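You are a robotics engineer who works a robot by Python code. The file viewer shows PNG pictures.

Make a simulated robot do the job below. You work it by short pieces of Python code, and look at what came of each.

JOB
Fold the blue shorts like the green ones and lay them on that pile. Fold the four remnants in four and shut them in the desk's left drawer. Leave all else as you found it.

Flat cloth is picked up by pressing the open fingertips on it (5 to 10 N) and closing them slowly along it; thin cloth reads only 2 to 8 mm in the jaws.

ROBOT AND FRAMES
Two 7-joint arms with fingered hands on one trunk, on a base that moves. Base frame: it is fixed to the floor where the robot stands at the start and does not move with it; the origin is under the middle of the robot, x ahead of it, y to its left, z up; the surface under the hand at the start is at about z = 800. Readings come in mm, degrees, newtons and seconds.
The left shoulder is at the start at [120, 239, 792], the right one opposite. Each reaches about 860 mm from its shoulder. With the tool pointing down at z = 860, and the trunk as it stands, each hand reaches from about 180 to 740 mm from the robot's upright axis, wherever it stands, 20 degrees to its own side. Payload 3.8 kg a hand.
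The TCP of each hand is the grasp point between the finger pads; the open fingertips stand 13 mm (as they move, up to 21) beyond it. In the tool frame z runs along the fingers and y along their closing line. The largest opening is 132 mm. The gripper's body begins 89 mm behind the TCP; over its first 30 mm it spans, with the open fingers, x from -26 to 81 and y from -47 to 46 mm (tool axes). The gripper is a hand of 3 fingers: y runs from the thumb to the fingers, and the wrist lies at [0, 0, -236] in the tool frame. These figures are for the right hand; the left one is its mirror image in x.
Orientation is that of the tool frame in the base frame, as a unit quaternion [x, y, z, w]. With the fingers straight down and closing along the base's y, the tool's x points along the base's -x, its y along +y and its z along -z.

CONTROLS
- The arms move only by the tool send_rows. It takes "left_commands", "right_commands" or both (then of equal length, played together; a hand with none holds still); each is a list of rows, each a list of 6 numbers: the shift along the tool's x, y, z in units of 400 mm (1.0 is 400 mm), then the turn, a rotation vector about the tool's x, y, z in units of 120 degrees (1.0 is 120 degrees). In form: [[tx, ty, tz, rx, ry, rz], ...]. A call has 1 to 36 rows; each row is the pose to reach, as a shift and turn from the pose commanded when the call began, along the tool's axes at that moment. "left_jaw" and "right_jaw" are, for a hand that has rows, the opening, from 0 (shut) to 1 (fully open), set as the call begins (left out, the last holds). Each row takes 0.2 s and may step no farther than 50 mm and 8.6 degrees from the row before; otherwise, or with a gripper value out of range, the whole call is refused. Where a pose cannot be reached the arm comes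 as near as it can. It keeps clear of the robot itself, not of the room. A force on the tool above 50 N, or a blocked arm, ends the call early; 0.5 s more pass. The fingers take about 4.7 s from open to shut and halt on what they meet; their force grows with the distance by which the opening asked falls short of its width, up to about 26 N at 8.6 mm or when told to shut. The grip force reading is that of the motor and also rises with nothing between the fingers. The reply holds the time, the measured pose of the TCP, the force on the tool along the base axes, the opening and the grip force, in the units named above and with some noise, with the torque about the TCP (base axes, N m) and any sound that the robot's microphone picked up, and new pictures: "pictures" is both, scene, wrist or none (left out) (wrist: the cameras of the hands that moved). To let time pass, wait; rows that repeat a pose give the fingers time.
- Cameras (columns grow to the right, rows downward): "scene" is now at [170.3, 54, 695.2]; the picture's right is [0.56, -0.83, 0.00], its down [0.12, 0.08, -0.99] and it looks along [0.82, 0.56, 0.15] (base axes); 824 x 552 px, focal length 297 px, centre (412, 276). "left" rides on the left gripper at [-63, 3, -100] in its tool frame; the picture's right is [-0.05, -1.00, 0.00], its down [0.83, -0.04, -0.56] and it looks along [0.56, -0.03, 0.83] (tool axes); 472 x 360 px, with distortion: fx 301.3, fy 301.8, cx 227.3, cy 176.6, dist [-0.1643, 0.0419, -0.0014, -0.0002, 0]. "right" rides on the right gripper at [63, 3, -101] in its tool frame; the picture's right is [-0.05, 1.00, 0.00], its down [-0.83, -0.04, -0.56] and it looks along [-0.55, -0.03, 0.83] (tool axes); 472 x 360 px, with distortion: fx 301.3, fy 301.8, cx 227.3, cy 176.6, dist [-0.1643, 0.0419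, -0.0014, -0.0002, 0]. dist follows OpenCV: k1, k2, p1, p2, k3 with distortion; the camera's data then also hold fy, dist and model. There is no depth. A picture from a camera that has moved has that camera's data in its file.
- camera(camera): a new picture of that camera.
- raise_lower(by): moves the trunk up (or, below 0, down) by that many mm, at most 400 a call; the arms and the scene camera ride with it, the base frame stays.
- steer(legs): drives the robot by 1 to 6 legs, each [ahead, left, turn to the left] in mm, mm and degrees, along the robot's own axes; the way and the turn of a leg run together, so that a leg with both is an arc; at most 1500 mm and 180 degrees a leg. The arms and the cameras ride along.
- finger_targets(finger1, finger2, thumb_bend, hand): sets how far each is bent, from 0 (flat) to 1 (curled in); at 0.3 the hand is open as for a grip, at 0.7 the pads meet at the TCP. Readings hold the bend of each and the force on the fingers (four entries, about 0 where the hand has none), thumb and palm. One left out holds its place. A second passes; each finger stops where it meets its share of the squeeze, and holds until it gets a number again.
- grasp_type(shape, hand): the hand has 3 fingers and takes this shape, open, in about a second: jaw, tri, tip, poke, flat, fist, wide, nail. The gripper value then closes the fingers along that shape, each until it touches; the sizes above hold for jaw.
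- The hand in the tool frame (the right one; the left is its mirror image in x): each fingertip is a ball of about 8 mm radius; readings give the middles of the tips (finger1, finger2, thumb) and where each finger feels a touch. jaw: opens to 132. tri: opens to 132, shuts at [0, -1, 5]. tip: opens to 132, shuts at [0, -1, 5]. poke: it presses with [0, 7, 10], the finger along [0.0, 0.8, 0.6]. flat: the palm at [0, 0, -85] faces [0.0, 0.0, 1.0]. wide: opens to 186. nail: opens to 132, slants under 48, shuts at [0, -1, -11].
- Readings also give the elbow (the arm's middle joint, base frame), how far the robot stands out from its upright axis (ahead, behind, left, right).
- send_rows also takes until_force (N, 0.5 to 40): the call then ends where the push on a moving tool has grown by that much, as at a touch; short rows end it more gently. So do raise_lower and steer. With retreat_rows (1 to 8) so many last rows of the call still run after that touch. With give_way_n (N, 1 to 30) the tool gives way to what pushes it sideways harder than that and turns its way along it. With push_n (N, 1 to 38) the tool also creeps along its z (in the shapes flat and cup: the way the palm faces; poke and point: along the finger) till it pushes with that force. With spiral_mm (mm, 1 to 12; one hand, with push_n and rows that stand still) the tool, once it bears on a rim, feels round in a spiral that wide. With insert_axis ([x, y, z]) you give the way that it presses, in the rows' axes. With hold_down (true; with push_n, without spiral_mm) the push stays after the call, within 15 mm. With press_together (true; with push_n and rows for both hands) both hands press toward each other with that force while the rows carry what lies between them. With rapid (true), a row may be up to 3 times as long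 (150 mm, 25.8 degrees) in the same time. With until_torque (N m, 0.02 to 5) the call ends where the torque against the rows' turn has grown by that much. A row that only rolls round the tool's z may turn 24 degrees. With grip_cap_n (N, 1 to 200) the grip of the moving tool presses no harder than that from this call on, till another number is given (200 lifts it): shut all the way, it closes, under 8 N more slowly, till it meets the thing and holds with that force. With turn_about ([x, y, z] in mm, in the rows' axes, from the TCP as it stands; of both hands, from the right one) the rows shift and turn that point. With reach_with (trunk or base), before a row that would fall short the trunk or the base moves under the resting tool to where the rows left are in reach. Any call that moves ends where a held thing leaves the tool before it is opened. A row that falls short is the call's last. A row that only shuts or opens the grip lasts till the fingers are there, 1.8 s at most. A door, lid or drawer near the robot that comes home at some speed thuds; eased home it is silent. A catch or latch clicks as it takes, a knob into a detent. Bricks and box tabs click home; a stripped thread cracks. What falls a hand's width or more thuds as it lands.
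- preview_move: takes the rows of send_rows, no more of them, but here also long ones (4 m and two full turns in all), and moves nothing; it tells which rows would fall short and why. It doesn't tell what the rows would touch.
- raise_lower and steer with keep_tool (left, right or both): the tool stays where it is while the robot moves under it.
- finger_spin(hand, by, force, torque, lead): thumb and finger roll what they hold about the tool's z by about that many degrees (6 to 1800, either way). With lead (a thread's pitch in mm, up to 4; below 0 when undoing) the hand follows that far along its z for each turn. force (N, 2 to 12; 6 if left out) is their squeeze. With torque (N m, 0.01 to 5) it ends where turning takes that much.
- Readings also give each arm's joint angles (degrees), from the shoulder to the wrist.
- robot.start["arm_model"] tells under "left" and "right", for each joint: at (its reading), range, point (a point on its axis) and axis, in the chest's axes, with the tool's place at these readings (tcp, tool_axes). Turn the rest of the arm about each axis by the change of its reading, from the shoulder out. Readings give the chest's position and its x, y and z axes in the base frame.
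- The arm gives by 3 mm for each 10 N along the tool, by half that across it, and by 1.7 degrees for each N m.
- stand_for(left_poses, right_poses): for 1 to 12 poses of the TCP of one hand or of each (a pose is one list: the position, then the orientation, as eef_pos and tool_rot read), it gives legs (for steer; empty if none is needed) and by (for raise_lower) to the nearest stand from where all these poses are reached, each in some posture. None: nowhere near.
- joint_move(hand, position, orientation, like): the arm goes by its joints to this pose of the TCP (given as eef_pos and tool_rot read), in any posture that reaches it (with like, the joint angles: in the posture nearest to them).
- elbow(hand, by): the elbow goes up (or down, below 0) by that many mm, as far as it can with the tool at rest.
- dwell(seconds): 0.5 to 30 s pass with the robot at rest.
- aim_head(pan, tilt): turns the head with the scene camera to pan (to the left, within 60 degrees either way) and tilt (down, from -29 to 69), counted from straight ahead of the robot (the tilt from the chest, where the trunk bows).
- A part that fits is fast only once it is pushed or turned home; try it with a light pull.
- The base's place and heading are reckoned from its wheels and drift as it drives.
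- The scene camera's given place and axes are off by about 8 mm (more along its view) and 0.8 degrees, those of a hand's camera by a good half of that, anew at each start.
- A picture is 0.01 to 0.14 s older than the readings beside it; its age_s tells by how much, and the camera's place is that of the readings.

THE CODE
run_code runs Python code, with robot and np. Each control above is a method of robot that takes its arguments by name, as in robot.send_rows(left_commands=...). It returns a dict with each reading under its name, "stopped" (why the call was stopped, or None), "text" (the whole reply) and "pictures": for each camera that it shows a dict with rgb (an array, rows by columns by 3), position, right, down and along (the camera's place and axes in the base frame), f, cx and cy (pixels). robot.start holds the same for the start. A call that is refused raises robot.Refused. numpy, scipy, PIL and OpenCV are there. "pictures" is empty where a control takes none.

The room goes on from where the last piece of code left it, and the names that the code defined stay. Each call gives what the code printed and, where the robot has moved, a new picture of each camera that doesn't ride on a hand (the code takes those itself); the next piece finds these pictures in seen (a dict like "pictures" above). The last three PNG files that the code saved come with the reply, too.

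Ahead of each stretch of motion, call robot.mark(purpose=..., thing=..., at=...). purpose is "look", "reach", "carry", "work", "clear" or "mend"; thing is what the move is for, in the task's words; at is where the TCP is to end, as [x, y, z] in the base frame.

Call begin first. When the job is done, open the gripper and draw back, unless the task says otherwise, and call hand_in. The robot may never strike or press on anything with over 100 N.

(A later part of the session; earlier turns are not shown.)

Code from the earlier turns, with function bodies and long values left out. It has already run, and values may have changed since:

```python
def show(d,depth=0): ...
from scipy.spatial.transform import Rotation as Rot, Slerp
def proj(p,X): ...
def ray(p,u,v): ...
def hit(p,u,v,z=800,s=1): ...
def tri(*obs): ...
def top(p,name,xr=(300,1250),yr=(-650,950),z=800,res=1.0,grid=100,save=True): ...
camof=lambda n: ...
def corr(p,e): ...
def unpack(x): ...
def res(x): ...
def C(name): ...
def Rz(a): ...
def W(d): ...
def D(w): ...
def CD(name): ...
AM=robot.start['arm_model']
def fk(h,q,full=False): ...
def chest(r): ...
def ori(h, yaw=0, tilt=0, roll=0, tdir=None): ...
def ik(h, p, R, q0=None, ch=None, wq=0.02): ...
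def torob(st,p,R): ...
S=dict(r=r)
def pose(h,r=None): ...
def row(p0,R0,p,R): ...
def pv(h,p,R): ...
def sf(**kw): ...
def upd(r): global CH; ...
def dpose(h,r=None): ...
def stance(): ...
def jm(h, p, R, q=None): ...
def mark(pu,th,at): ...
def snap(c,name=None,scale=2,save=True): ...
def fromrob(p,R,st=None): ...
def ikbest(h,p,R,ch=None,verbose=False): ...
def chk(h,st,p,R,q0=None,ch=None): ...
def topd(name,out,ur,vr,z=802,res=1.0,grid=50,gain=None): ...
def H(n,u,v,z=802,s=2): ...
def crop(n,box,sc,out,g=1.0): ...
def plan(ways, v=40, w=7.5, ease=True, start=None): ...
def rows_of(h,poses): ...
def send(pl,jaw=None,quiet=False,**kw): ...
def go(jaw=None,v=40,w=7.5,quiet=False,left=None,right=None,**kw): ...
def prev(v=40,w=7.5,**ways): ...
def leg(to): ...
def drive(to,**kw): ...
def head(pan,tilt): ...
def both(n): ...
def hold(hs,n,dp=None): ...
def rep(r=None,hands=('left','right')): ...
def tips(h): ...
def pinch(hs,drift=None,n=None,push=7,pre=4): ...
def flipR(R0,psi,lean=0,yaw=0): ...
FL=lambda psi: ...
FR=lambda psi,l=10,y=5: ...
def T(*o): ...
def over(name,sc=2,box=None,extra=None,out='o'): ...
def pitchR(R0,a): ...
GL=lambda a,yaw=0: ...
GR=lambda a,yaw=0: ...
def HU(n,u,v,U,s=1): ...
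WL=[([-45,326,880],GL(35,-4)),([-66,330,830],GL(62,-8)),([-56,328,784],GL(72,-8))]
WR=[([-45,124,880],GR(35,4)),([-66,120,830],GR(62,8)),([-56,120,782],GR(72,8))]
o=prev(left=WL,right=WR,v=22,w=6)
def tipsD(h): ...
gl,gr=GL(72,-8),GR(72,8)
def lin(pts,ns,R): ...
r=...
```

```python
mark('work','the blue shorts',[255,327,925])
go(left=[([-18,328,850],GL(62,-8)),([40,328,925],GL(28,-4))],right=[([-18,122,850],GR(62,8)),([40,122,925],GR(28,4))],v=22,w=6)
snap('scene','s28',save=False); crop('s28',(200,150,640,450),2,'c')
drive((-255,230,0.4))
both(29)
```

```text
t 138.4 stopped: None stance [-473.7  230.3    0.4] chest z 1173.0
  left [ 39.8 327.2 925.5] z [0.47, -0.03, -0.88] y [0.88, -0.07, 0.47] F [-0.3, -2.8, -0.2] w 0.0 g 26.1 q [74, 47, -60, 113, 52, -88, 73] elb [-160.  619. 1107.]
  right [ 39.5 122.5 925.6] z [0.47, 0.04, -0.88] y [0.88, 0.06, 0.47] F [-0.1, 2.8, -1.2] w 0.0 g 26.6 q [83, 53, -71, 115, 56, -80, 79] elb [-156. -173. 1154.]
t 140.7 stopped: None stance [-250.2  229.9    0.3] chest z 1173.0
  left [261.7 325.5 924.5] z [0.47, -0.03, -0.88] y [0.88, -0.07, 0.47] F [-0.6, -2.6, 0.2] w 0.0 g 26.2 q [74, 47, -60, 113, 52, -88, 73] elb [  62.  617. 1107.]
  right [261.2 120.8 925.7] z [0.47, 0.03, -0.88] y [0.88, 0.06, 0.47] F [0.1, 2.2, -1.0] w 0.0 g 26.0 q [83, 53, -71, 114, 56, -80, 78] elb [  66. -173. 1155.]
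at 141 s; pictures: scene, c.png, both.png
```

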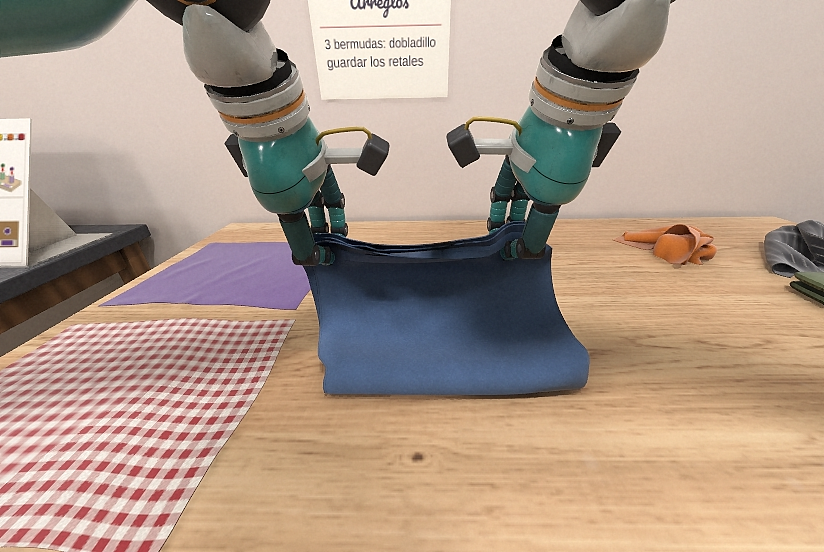

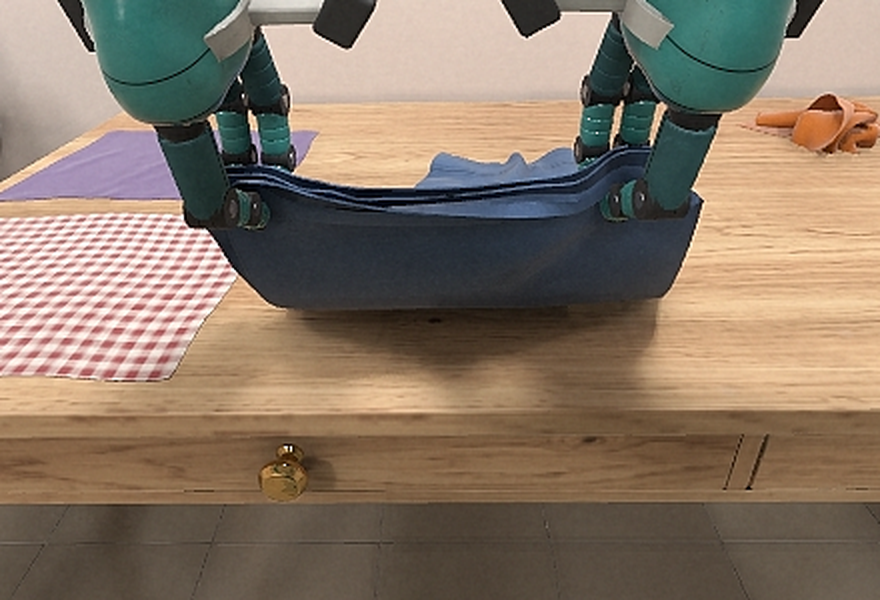

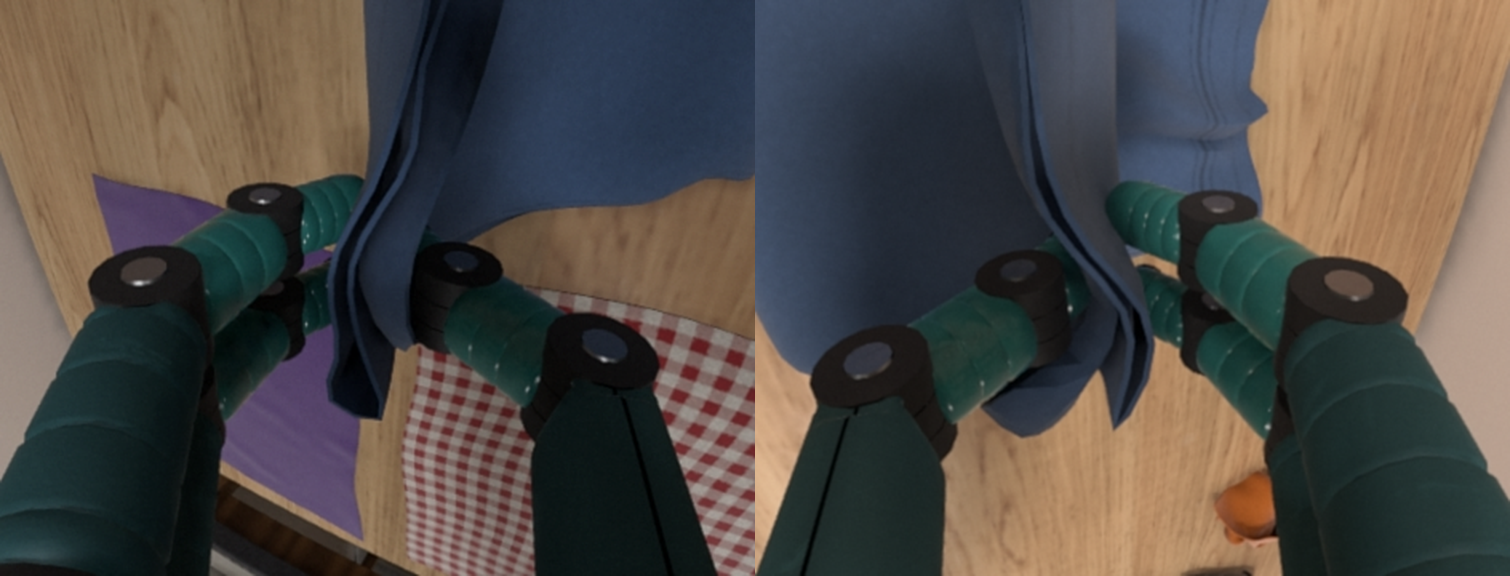

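```python
print('waist',H('r29',1255-755,60,812,1.6),H('r29',1260-755,200,815,1.6),'purple FR',H('l29',93,174,802,1.6),'NR?',H('l29',361,539,802,1.6))
WL=[([290,324,880],GL(8)),([312,324,836],GL(-10))]
WR=[([290,122,880],GR(8)),([312,122,836],GR(-10))]
chk('left',stance(),*WL[1],S['r']['left_joint angles'])
o=prev(left=WL,right=WR,v=16,w=5)
```

```text
waist [406.5 154.5 812. ] [422.3  72.3 815. ] purple FR [584.8 390.4 802. ] NR? [338.8 730.3 802. ]
left rob [562.7  91.2 836. ] err 0.0 [  78.   18.  -43.   45.   60. -101.   34.] elbow [ 342.  237. 1072.] wrist [ 604.   91. 1069.]
9 rows: ['every row is in reach']
at 141 s; pictures: scene
```

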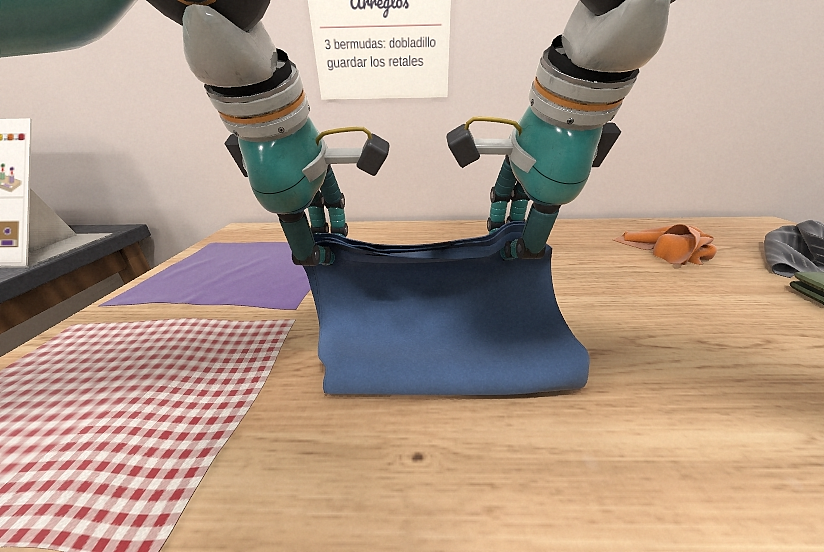

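```python
mark('work','the blue shorts',[312,324,836])
go(left=WL,right=WR,v=16,w=5)
snap('scene','s30',save=False); crop('s30',(200,150,640,450),2,'c')
mark('clear','the blue shorts',[385,324,900])
send(hold(['left','right'],6),jaw=dict(left=34,right=34),quiet=True)
go(left=[([345,324,835],GL(4)),([382,324,838],GL(16)),([375,324,895],GL(20))],right=[([345,122,835],GR(4)),([382,122,838],GR(16)),([375,122,895],GR(20))],v=14,w=5)
both(31); snap('scene','s31',save=False);
```

```text
t 143.8 stopped: None stance [-249.8  229.8    0.3] chest z 1173.0
  left [311.1 324.4 837.1] z [-0.17, 0.0, -0.98] y [0.98, -0.0, -0.17] F [0.0, -1.9, 0.0] w 0.0 g 26.0 q [82, 23, -60, 46, 77, -94, 37] elb [  99.  479. 1098.]
  right [310.7 122.1 837. ] z [-0.17, -0.0, -0.99] y [0.99, -0.0, -0.17] F [0.3, 2.1, 0.7] w 0.0 g 26.3 q [85, 27, -70, 49, 87, -90, 38] elb [ 103.  -39. 1115.]
t 148.6 stopped: None stance [-249.7  229.7    0.3] chest z 1172.9
  left [374.8 324.2 894.3] z [0.34, 0.0, -0.94] y [0.94, 0.0, 0.34] F [0.4, 0.0, 0.0] w 36.0 g 0.1 q [82, 35, -62, 74, 60, -80, 54] elb [  93.  545. 1114.]
  right [375.4 121.9 894.7] z [0.34, 0.0, -0.94] y [0.94, 0.0, 0.34] F [-0.7, -0.3, -0.8] w 33.7 g 0.0 q [87, 39, -72, 75, 68, -74, 57] elb [  96. -100. 1146.]
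at 149 s; pictures: scene, c.png, both.png
```

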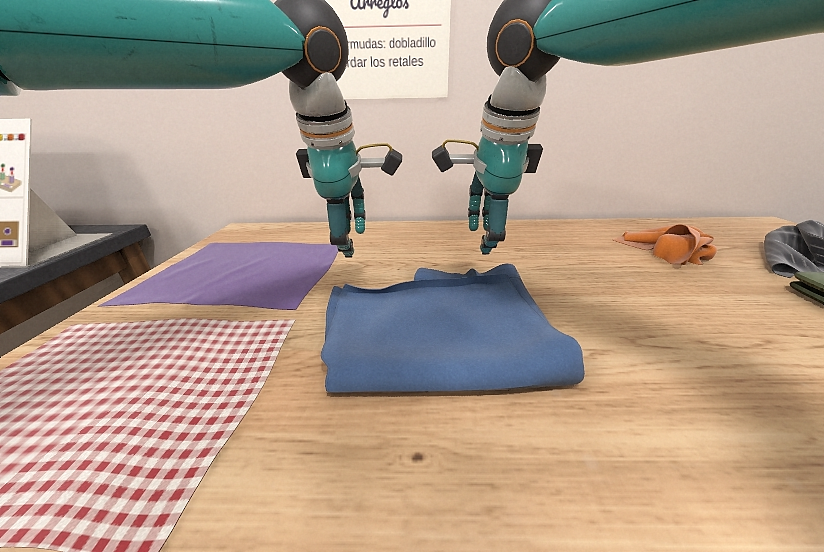

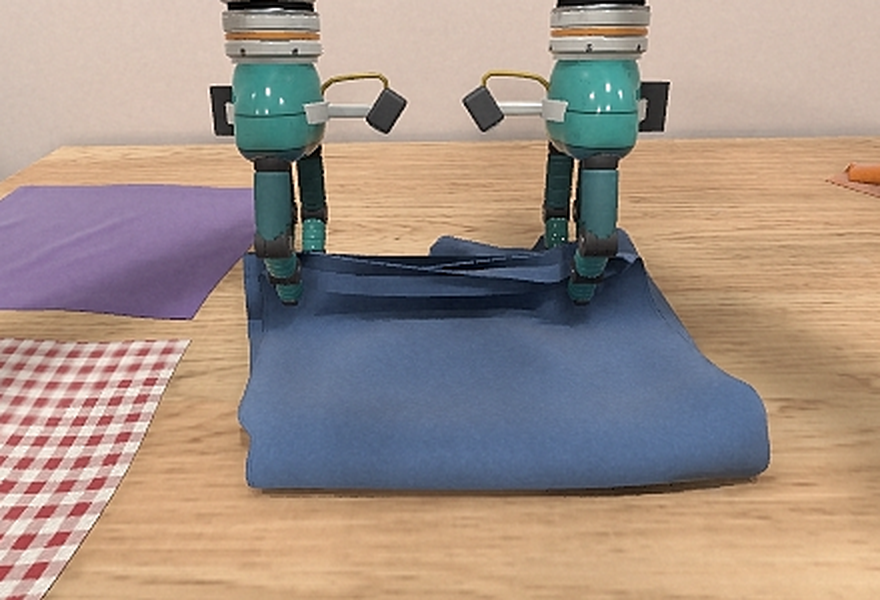

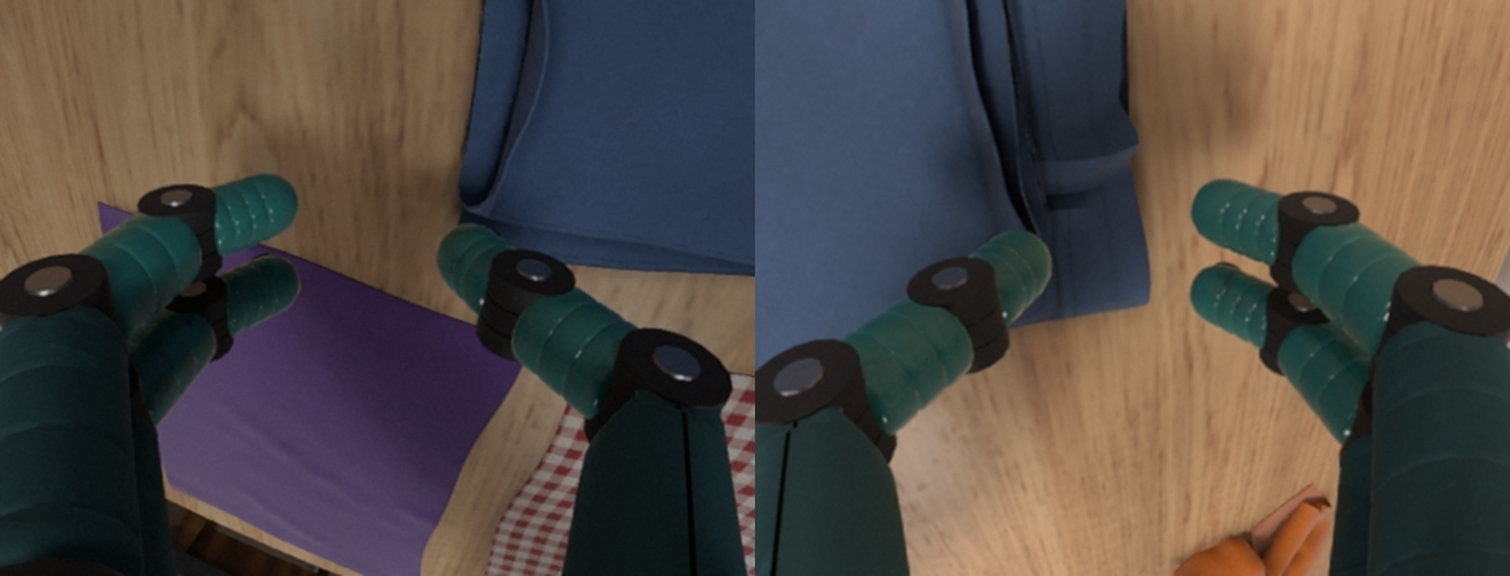

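```python
print('fold L',H('s31',325,385,812,1),'fold R',H('s31',584,372,815,1),'hem outer',H('l31',462,205,815,1.6),'hem mid',H('r31',1010-755,50,815,1.6),'waist',H('r31',1126-755,40,812,1.6),H('r31',1150-755,302,822,1.6))
RL=GL(0); RR=GR(0)
mark('work','the blue shorts',[55,300,822])
go(left=[([290,305,880],GL(8)),([243,300,850],RL),([243,300,826],RL)],right=[([290,102,880],GR(8)),([243,95,850],RR),([243,95,826],RR)],v=22,w=6,quiet=True)
send(hold(['left','right'],4),push_n=4)
prev(left=[([55,300,820],RL)],right=[([55,95,820],RR)],v=15)
```

```text
fold L [164.1 324.7 812. ] fold R [177.5  50.9 815. ] hem outer [363.  342.9 815. ] hem mid [369.  167.1 815. ] waist [411.7 165.9 812. ] [414.4  54.7 822. ]
t 152.4 stopped: None stance [-249.8  229.8    0.3] chest z 1173.4
  left [243.1 299.8 820.1] z [-0.0, -0.0, -1.0] y [1.0, 0.0, -0.0] F [0.7, 0.1, 2.0] w 36.0 g 0.1 q [74, 33, -63, 83, 70, -89, 62] elb [  77.  549. 1070.]
  right [243.   95.3 821. ] z [0.01, -0.0, -1.0] y [1.0, -0.01, 0.01] F [-0.3, -0.2, 2.5] w 35.0 g 0.0 q [78, 45, -73, 89, 78, -80, 61] elb [  73. -145. 1112.]
14 rows: ['every row is in reach']
at 152 s; pictures: scene
```

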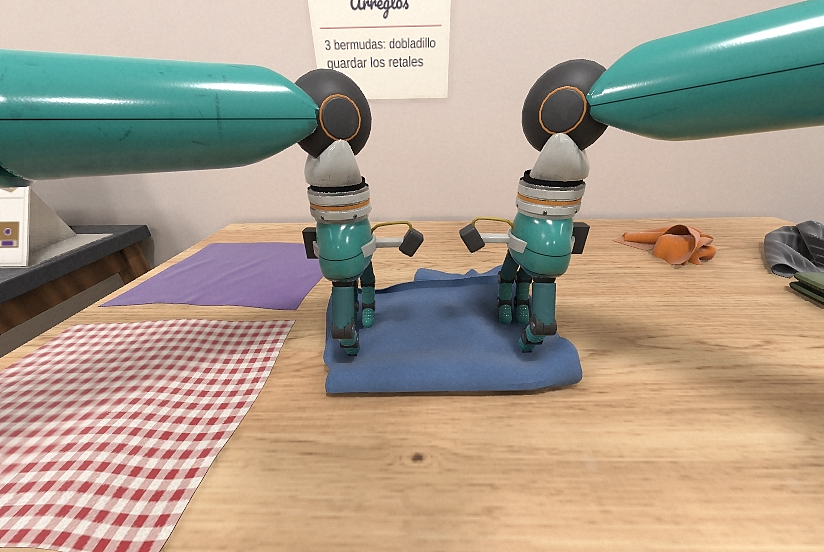

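```python
pl=plan(dict(left=[(dpose('left')[0]+[-197,0,0],None)],right=[(dpose('right')[0]+[-198,0,0],None)]),v=15)
send(pl,push_n=5)
head(0,52); snap('scene','s32',save=False); crop('s32',(150,150,700,552),1.5,'c')
mark('reach','the blue shorts',[-80,305,800])
go(left=[([42,300,880],GL(10))],right=[([42,95,880],GR(10))],v=25,jaw=dict(left=75,right=75),quiet=True)
drive((-480,200,0))
head(0,30); both(33); snap('scene','s33',save=False)
```

```text
t 155.9 stopped: None stance [-249.8  229.8    0.3] chest z 1173.4
  left [ 47.9 300.  819.8] z [0.0, -0.01, -1.0] y [1.0, 0.01, 0.0] F [2.8, -0.5, 6.9] w 33.7 g 0.0 q [62, 39, -66, 126, 62, -98, 93] elb [  37.  599. 1026.]
  right [ 47.   95.9 820.7] z [0.01, 0.0, -1.0] y [1.0, -0.0, 0.01] F [2.3, -0.6, 8.0] w 30.6 g 0.0 q [68, 54, -75, 132, 66, -86, 93] elb [  33. -201. 1091.]
t 161.4 stopped: None stance [-481.4  195.    -0.2] chest z 1173.3
  left [-190.2  266.5  877. ] z [0.17, -0.0, -0.99] y [0.99, -0.01, 0.17] F [0.2, 0.2, 0.3] w 76.8 g 0.0 q [73, 41, -70, 137, 63, -100, 107] elb [-162.  557. 1081.]
  right [-192.3   62.2  877.4] z [0.17, 0.0, -0.99] y [0.99, -0.01, 0.17] F [-0.4, 0.2, -0.5] w 77.5 g 0.1 q [65, 53, -63, 144, 63, -99, 99] elb [-208. -235. 1078.]
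at 163 s; pictures: scene, c.png, both.png
```

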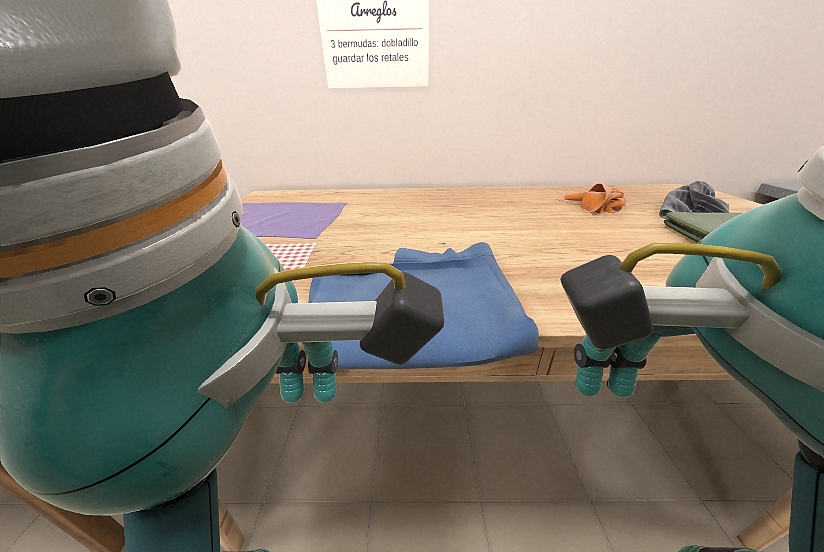

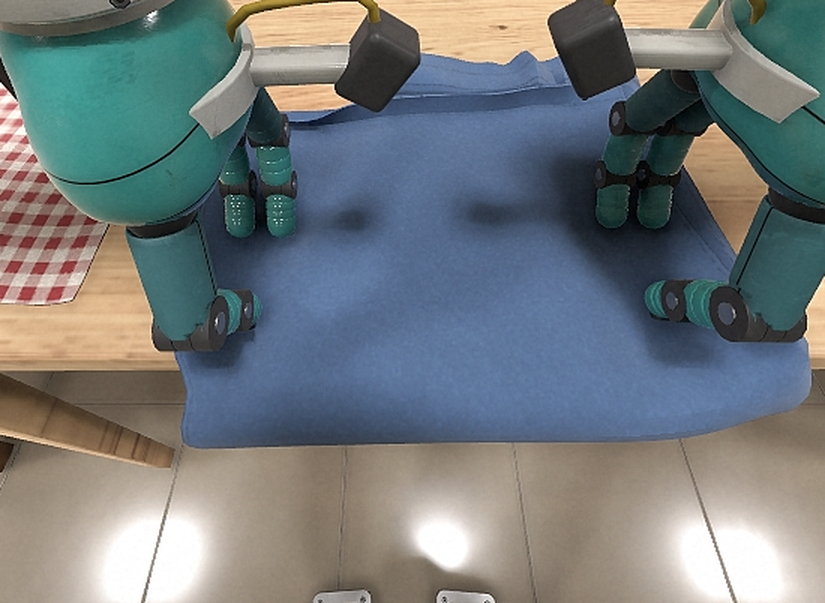

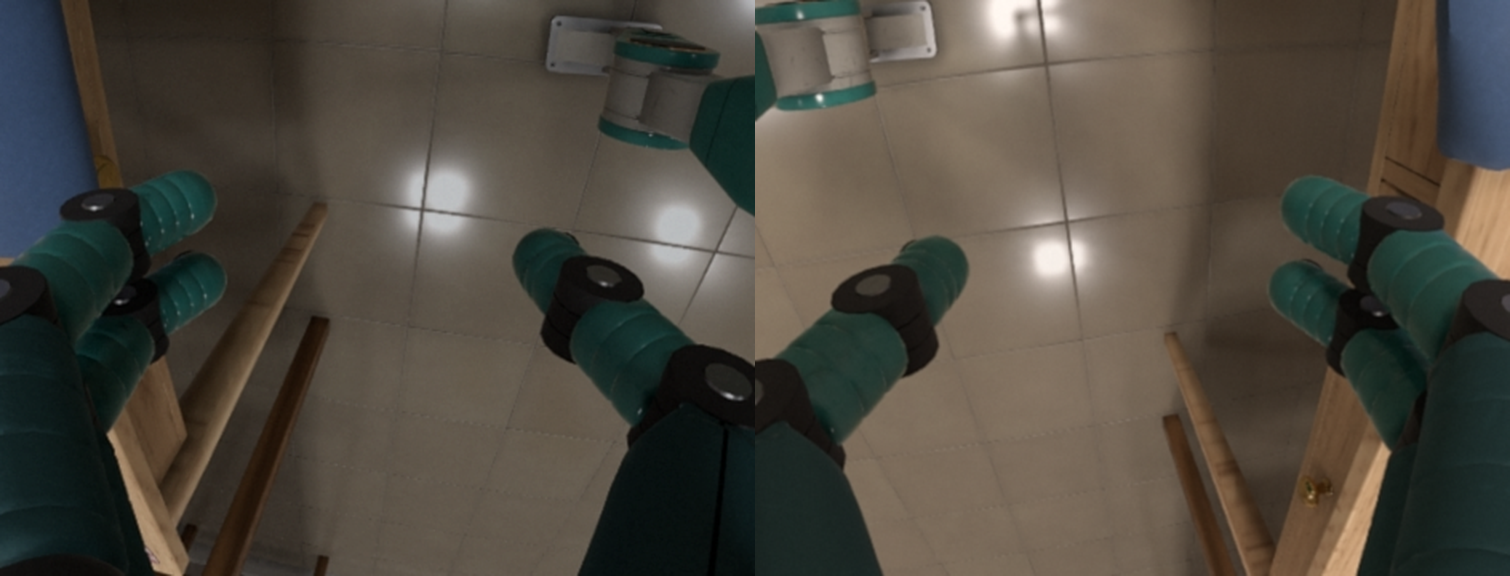

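```python
WL=[([-110,295,850],GL(35,-4)),([-68,306,803],GL(70,-8))]
WR=[([-110,82,850],GR(35,4)),([-68,88,803],GR(70,8))]
o=prev(left=WL,right=WR,v=22,w=6)
if 'every row' in o['text']:
    go(left=WL,right=WR,v=22,w=6); both(34); snap('scene','s34',save=False); print(tipsD('left'),tipsD('right'))
```

```text
12 rows: ['every row is in reach']
t 166.0 stopped: None stance [-481.6  195.    -0.2] chest z 1173.4
  left [-67.7 305.6 802.8] z [0.93, -0.13, -0.34] y [0.34, -0.05, 0.94] F [0.1, -0.3, 0.3] w 76.8 g 0.0 q [56, 44, -102, 123, -33, -90, 110] elb [-230.  603. 1005.]
  right [-67.3  87.9 802.9] z [0.93, 0.13, -0.34] y [0.34, 0.05, 0.94] F [-0.7, -0.8, -0.6] w 77.2 g 0.1 q [50, 45, -94, 123, -36, -86, 105] elb [-260. -223.  986.]
[[-48.9 290.9 844.6]
 [-46.4 314.2 842.7]
 [-79.5 307.6 757.4]] [[-48.4 102.9 844.9]
 [-44.9  78.7 844. ]
 [-79.2  86.7 757.3]]
at 166 s; pictures: scene, both.png
```

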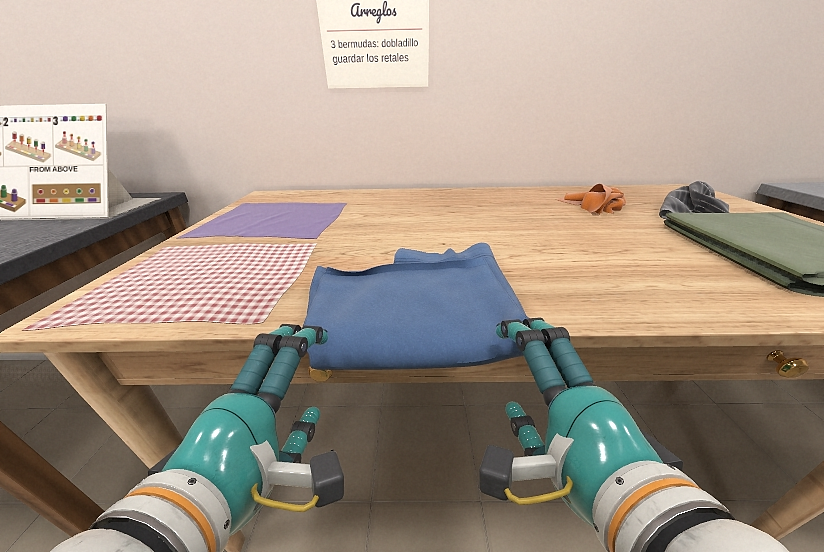

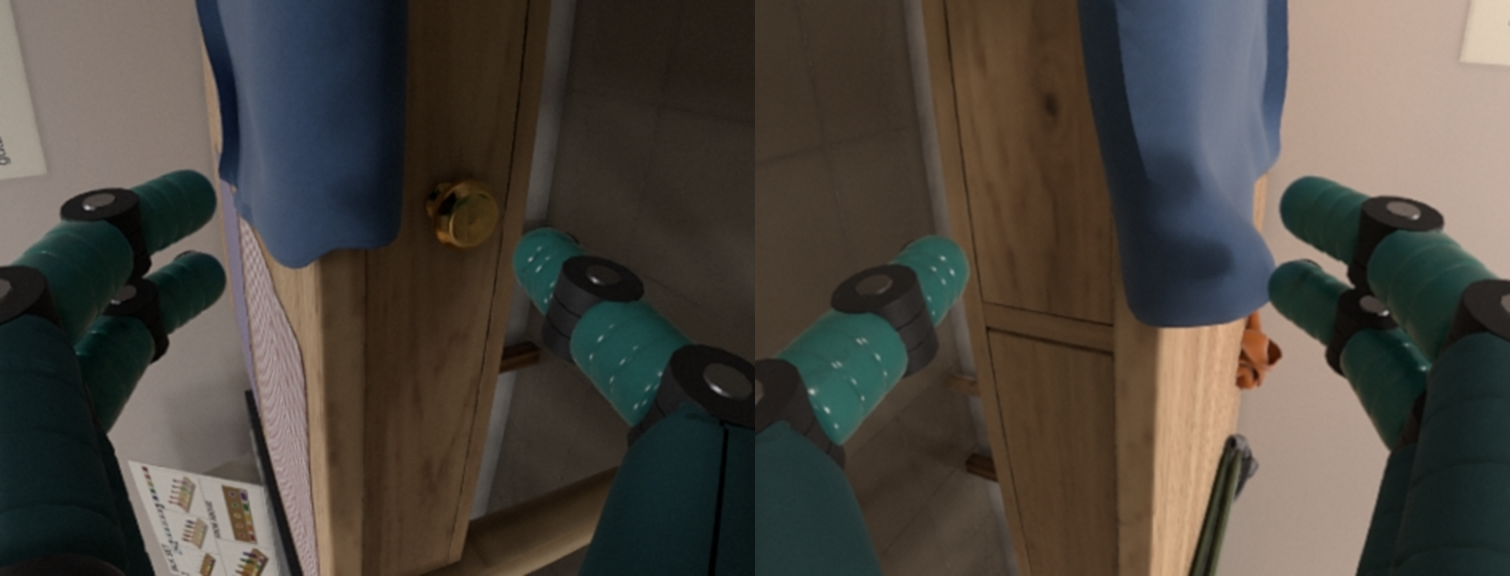

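```python
print('foldL',T(('s34',309,364,1),('l34',392,243,1.6)))
print('foldR',T(('s33',537,350,1),('r34',1140-755,324,1.6)))
print('knob',T(('s23',334.5,341,1),('l34',473,213,1.6)), HU('l34',473,213,8,1.6))
print('edge',H('l34',320,300,801,1.6),H('r34',1162-755,400,801,1.6), 'slab low',HU('l34',365,300,0,1.6),HU('r34',1117-755,400,0,1.6))
print('fold low', [HU('l34',405,150,U,1.6) for U in(-20,-30)],[HU('r34',1120-755,250,U,1.6) for U in(-20,-30)])
over('s34',2,(0,160,824,400))
```

```text
foldL (array([-25.5, 325.5, 779.5]), array([2.7, 2.7]))
foldR (array([-26.5,  51.3, 797.6]), array([1.1, 1.1]))
knob (array([ 26.2, 338.3, 711.7]), array([2.7, 2.7])) [  8.  328.3 725.1]
edge [ -3.7 352.6 801. ] [ -4.5  -0.9 801. ] slab low [ -0.  358.5 780.3] [  0.  -10.7 778.1]
fold low [array([-20. , 291.6, 773.3]), array([-30. , 289.4, 778. ])] [array([-20. ,  74.4, 787.6]), array([-30. ,  78.8, 791.3])]
at 166 s; pictures: o.png
```

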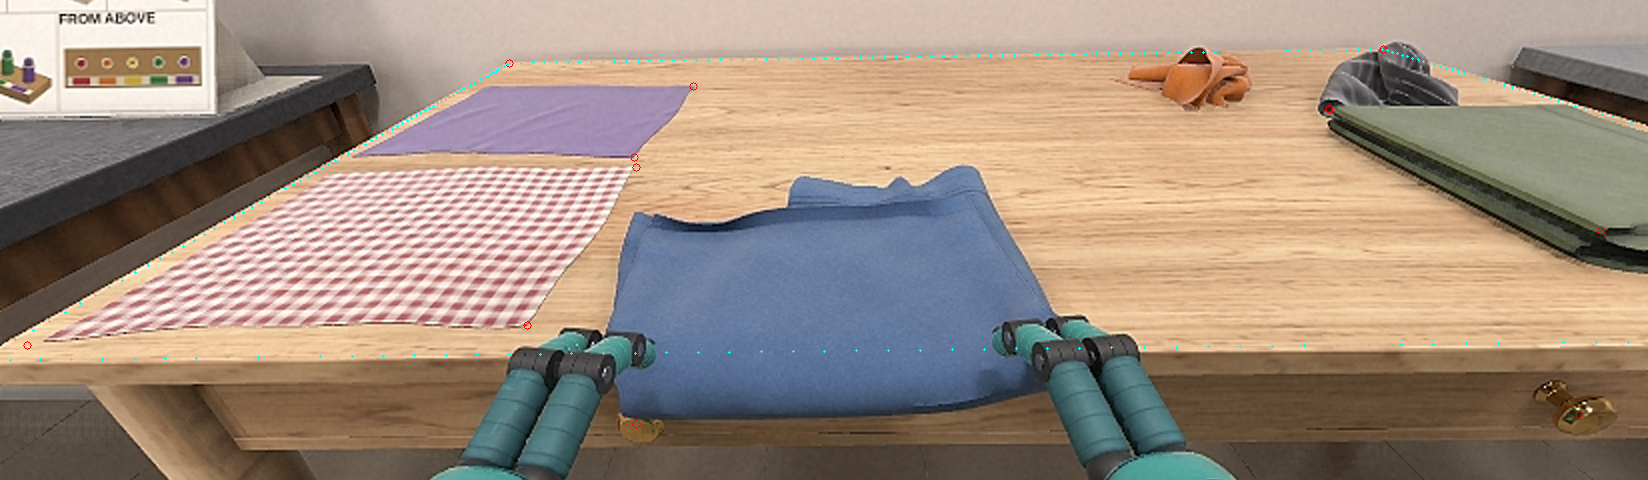

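```python
gl,gr=GL(70,-8),GR(70,8)
mark('reach','the blue shorts',[-14,302,811])
r=go(left=[([-3,300,802],gl)],right=[([-3,96,803],gr)],v=14)
if not r['stopped'] and abs(r['left_force'][0])<3 and abs(r['right_force'][0])<3:
    r=send(dict(left=lin([[-3,300,802],[-9,301,809],[-15,302,811],[-15,302,811]],[7,7,3],gl),
            right=lin([[-3,96,803],[-9,95,810],[-15,94,812],[-15,94,812]],[7,7,3],gr)),jaw=dict(left=0,right=0))
    print(tips('left'),tips('right'))
both(35)
```

```text
t 167.7 stopped: None stance [-481.6  195.    -0.2] chest z 1173.0
  left [ -3.1 300.  802.3] z [0.93, -0.13, -0.34] y [0.34, -0.05, 0.94] F [-0.1, -0.3, 0.4] w 76.8 g 0.0 q [61, 44, -99, 115, -27, -81, 113] elb [-209.  595. 1024.]
  right [ -2.9  96.1 802.8] z [0.93, 0.14, -0.34] y [0.34, 0.05, 0.94] F [-1.3, -0.9, -0.7] w 77.2 g 0.0 q [55, 44, -91, 115, -29, -78, 106] elb [-234. -210. 1003.]
t 171.3 stopped: None stance [-481.5  195.    -0.2] chest z 1173.1
  left [-14.9 301.8 811.1] z [0.93, -0.14, -0.34] y [0.34, -0.05, 0.94] F [0.7, -1.5, 2.0] w 0.0 g 26.2 q [61, 45, -99, 118, -28, -83, 112] elb [-214.  600. 1025.]
  right [-14.6  94.7 813.5] z [0.93, 0.13, -0.33] y [0.33, 0.04, 0.94] F [0.0, -0.1, 0.8] w 1.7 g 25.5 q [54, 45, -91, 118, -30, -80, 105] elb [-238. -214. 1002.]
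('gap 20.1', [0.68, 0.7, 0.7]) ('gap 19.8', [0.71, 0.7, 0.68])
at 172 s; pictures: scene, both.png
```

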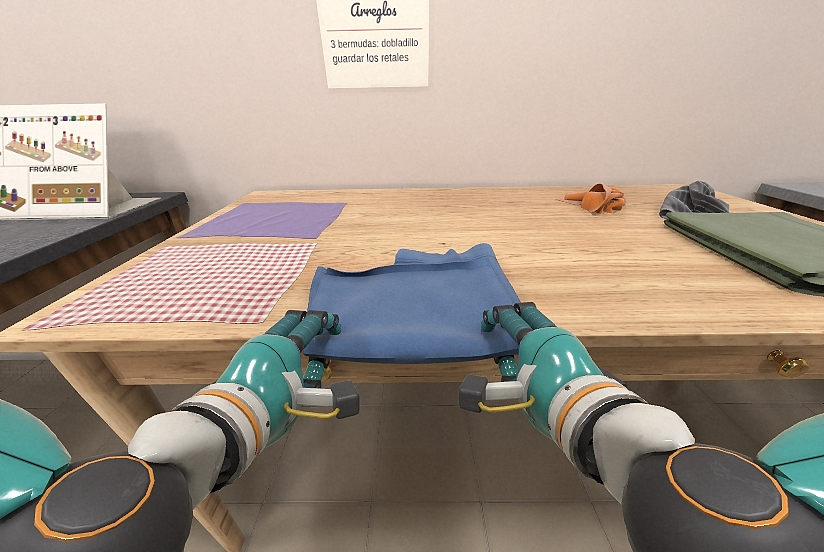

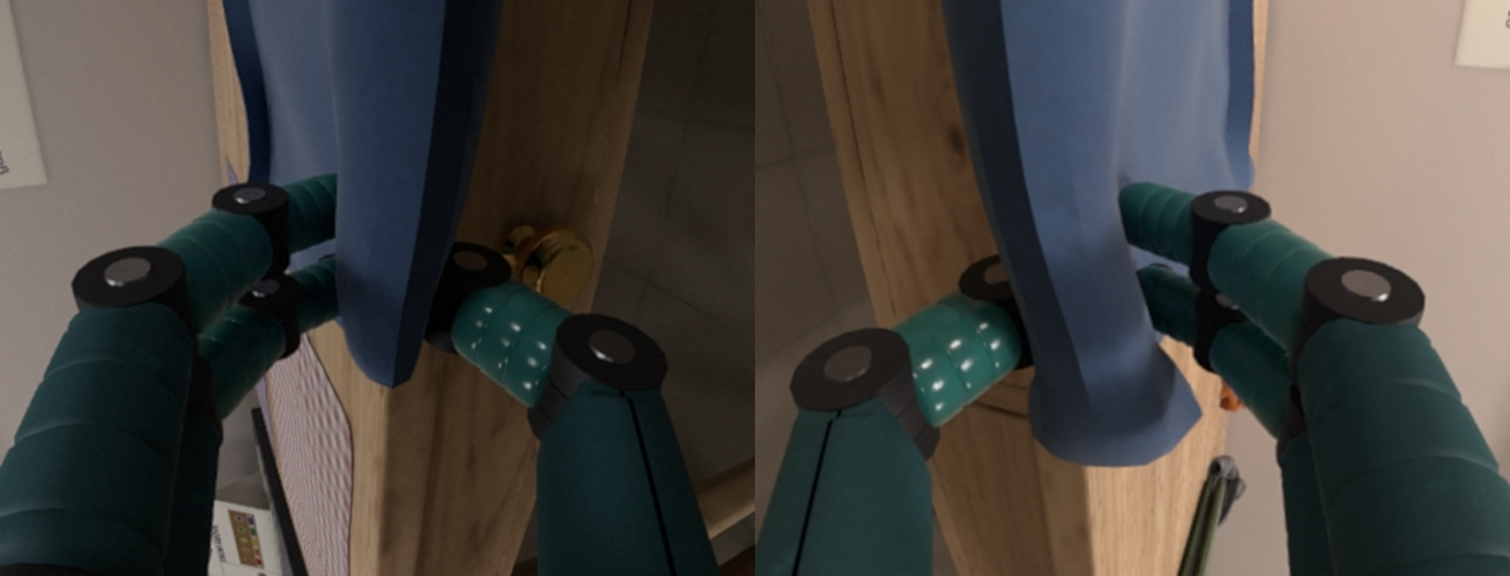

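```python
PL=lambda psi,yw=0: Rz(90+yw)*GL(-psi); PR=lambda psi,yw=0: Rz(90+yw)*GR(-psi)
def marg(h,q):
    lo,hi=np.array(AM[h]['range']).T; return np.min(np.minimum(q-lo,hi-q))
def test(st,keys):
    out=[]
    for (pl_,Rl),(pr_,Rr) in keys:
        ql,el,pl2=ikbest('left',*torob(st,pl_,Rl)); qr,er,pr2=ikbest('right',*torob(st,pr_,Rr))
        seg=lambda pts,p:np.vstack([np.linspace(pts[1],pts[3],8),np.linspace(pts[3],pts[5],8),np.linspace(pts[5],p,6)])
        A=seg(pl2,torob(st,pl_,Rl)[0]); B=seg(pr2,torob(st,pr_,Rr)[0])
        d=np.min(np.linalg.norm(A[:,None]-B[None],axis=2))
        out.append('e %.0f/%.0f m %.0f/%.0f d %.0f'%(el,er,marg('left',ql),marg('right',qr),d))
    print(st,' | '.join(out))
keys=[(([118,-632,1063],PL(0)),([326,-632,1063],PR(0))),(([118,-520,960],PL(25)),([326,-520,960],PR(25))),(([118,-412,852],PL(50)),([326,-412,852],PR(50)))]
for st in [(-230,-480,25),(-230,-560,35),(-230,-640,45),(-230,-520,45),(-230,-420,35),(-230,-700,60),(-230,-580,60)]: test(st,keys)
print('grey table corner',H('s1',1421,515,820),H('s1',1421,515,800),H('s1',922,360,820))
```

```text
(-230, -480, 25) e 0/0 m 11/13 d 167 | e 0/0 m 20/13 d 195 | e 0/15 m 38/5 d 148
(-230, -560, 35) e 0/0 m 14/13 d 183 | e 0/0 m 17/13 d 202 | e 0/31 m 22/4 d 160
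(-230, -640, 45) e 0/0 m 14/13 d 202 | e 0/0 m 14/13 d 205 | e 0/50 m 19/3 d 168
(-230, -520, 45) e 0/0 m 4/27 d 136 | e 0/0 m 17/13 d 205 | e 0/0 m 28/11 d 194
(-230, -420, 35) e 24/0 m 1/26 d 129 | e 0/0 m 14/13 d 199 | e 0/0 m 25/12 d 198
(-230, -700, 60) e 0/0 m 12/26 d 198 | e 0/0 m 14/13 d 208 | e 21/41 m 9/2 d 182
(-230, -580, 60) e 0/0 m 4/13 d 119 | e 0/0 m 13/13 d 208 | e 0/0 m 13/12 d 201
grey table corner [ -19.3 -907.7  820. ] [  -7.4 -964.   800. ] [ 666.1 -921.   820. ]
at 172 s; pictures: none, as the robot has not moved
```

```python
keys=[(([118,-615,1090],PL(30)),([326,-615,1090],PR(30))),(([118,-520,960],PL(38)),([326,-520,960],PR(38))),(([118,-412,852],PL(50)),([326,-412,852],PR(50))),(([118,-365,865],PL(50)),([326,-365,865],PR(45)))]
for st in [(-230,-520,45),(-230,-480,38),(-215,-480,38),(-230,-450,32),(-215,-500,42)]: test(st,keys)
for k in keys:
    chk('left',(-220,-480,38),*k[0]); chk('right',(-220,-480,38),*k[1])
```

```text
(-230, -520, 45) e 0/0 m 13/9 d 168 | e 0/0 m 17/13 d 205 | e 0/0 m 28/11 d 194 | e 0/0 m 22/10 d 194
(-230, -480, 38) e 0/0 m 14/12 d 170 | e 0/0 m 23/13 d 202 | e 0/0 m 33/11 d 192 | e 0/0 m 26/10 d 193
(-215, -480, 38) e 0/0 m 12/12 d 162 | e 0/0 m 24/13 d 204 | e 0/0 m 33/12 d 197 | e 0/0 m 29/11 d 199
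(-230, -450, 32) e 0/0 m 10/13 d 171 | e 0/0 m 21/13 d 200 | e 0/0 m 35/11 d 188 | e 0/0 m 32/10 d 189
(-215, -500, 42) e 0/0 m 14/10 d 161 | e 0/0 m 23/13 d 206 | e 0/0 m 31/12 d 199 | e 0/0 m 19/11 d 201
left rob [ 183.2 -314.5 1090. ] err 0.0 [106.  -9. -49.  78.  93. -84. 159.] elbow [ 302.   53. 1185.] wrist [ 256. -221. 1295.]
right rob [ 347.1 -442.5 1090. ] err 0.0 [ 143.   86. -133.  107.  107. -103.  -20.] elbow [ 160. -482. 1359.] wrist [ 420. -349. 1295.]
left rob [ 241.7 -239.6  960. ] err 0.0 [ 74.   0. -51.  92.  80. -85. 146.] elbow [ 307.  150. 1031.] wrist [ 331. -125. 1146.]
right rob [ 405.6 -367.7  960. ] err 0.0 [ 107.   65. -109.   95.  102. -102.   -6.] elbow [ 284. -425. 1270.] wrist [ 495. -253. 1146.]
left rob [ 308.2 -154.5  852. ] err 0.0 [ 50.   6. -39.  85.  78. -89. 116.] elbow [244. 220. 932.] wrist [ 420.  -12. 1004.]
right rob [ 472.1 -282.6  852. ] err 0.0 [  97.   28. -118.   51.  107. -103.  -16.] elbow [ 358. -259. 1160.] wrist [ 584. -140. 1004.]
left rob [ 337.1 -117.5  865. ] err 0.1 [ 55.  14. -41.  85.  87. -87. 114.] elbow [270. 258. 957.] wrist [ 449.   25. 1017.]
right rob [ 501.1 -245.5  865. ] err 0.0 [  98.   23. -116.   42.  108. -104.  -19.] elbow [ 359. -230. 1158.] wrist [ 604. -114. 1032.]
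at 172 s; pictures: none, as the robot has not moved
```

```python
mark('carry','the blue shorts',[40,300,1085])
WL=[([-8,301,870],GL(58,-7)),([20,301,980],GL(28,-3)),([30,300,1085],GL(8))]
WR=[([-8,95,870],GR(58,7)),([20,95,980],GR(28,3)),([30,96,1085],GR(8))]
go(left=WL,right=WR,v=24,w=6); print(tips('left'),tips('right'))
```

```text
t 174.7 stopped: None stance [-481.6  195.    -0.2] chest z 1173.6
  left [  30.7  300.3 1085.1] z [0.14, 0.0, -0.99] y [0.99, 0.0, 0.14] F [0.1, -0.6, -1.3] w 0.0 g 26.0 q [104, 50, -66, 90, 95, -97, 64] elb [-152.  552. 1260.]
  right [  31.4   96.7 1083.7] z [0.13, -0.0, -0.99] y [0.99, 0.0, 0.13] F [-0.3, 0.6, -2.0] w 2.0 g 26.0 q [99, 46, -58, 89, 89, -103, 64] elb [-146. -149. 1232.]
('gap 18.4', [0.7, 0.7, 0.7]) ('gap 19.5', [0.71, 0.7, 0.68])
at 175 s; pictures: scene
```

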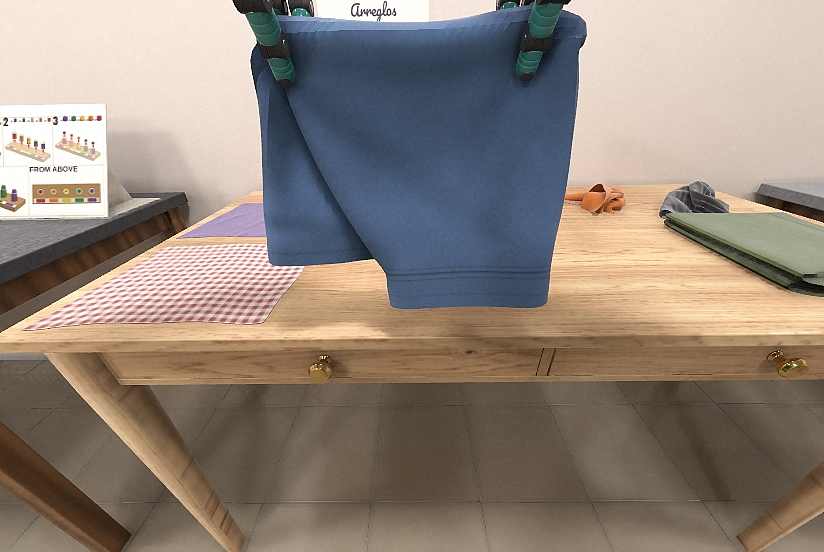

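```python
ST=(-222,-475,37)
def rel(p,R,st_from,st_to): return fromrob(*torob(st_from,p,R),st_to)
# poses wanted at the pile's stance, expressed at the present one
a=rel([118,-440,1095],PL(22),ST,stance()); b=rel([324,-440,1095],PR(22),ST,stance())
def arcpair(a,b,n=4):
    (pl0,Rl0),(pr0,Rr0)=dpose('left'),dpose('right'); c0=(pl0+pr0)/2; c1=(a[0]+b[0])/2
    d0=pl0-pr0; d1=a[0]-b[0]; a0=np.arctan2(d0[1],d0[0]); a1=np.arctan2(d1[1],d1[0]); da=(a1-a0+np.pi)%(2*np.pi)-np.pi
    L=[];R=[]
    for i in range(1,n+1):
        t=i/n; m=(1-t)*np.linalg.norm(d0[:2])+t*np.linalg.norm(d1[:2]); d=np.array([m*np.cos(a0+t*da),m*np.sin(a0+t*da),(1-t)*d0[2]+t*d1[2]]); c=c0+(c1-c0)*t
        L.append((c+d/2,Slerp([0,1],Rot.concatenate([Rl0,a[1]]))(t))); R.append((c-d/2,Slerp([0,1],Rot.concatenate([Rr0,b[1]]))(t)))
    return L,R
WL,WR=arcpair(a,b,5); print(a[0],b[0])
o=prev(left=WL,right=WR,v=24,w=5)
if 'every row' in o['text']:
    mark('carry','the blue shorts',[118,-440,1095])
    go(left=WL,right=WR,v=24,w=5)
    drive(ST); head(-52,35); snap('scene','s36',save=False); both(36)
```

```text
[-189.6   17.3 1095. ] [ -25.5 -107.2 1095. ]
16 rows: ['every row is in reach']
t 181.2 stopped: None stance [-481.6  195.    -0.2] chest z 1172.6
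  left [-190.4   17.2 1093. ] z [-0.22, -0.29, -0.93] y [0.56, 0.74, -0.37] F [1.2, -0.8, -1.2] w 0.0 g 26.4 q [113, 21, -66, 91, 114, -79, 149] elb [-132.  382. 1267.]
  right [ -25.2 -107.1 1095.2] z [-0.23, -0.3, -0.93] y [0.56, 0.74, -0.38] F [-1.6, 1.4, -1.4] w 2.0 g 25.8 q [119, 65, -97, 87, 110, -108, -11] elb [-210. -216. 1324.]
t 188.0 stopped: None stance [-227.9 -491.9   34.8] chest z 1172.6
  left [ 115.  -469.6 1093.9] z [-0.01, -0.37, -0.93] y [0.04, 0.93, -0.37] F [1.9, -0.1, -1.4] w 0.0 g 25.8 q [113, 21, -65, 91, 114, -79, 148] elb [ -50. -138. 1267.]
  right [ 321.5 -476.1 1095.1] z [-0.01, -0.38, -0.93] y [0.03, 0.92, -0.38] F [-1.8, 0.0, -1.7] w 2.0 g 25.6 q [119, 65, -97, 87, 110, -108, -11] elb [ 232. -670. 1324.]
at 190 s; pictures: scene, both.png
```

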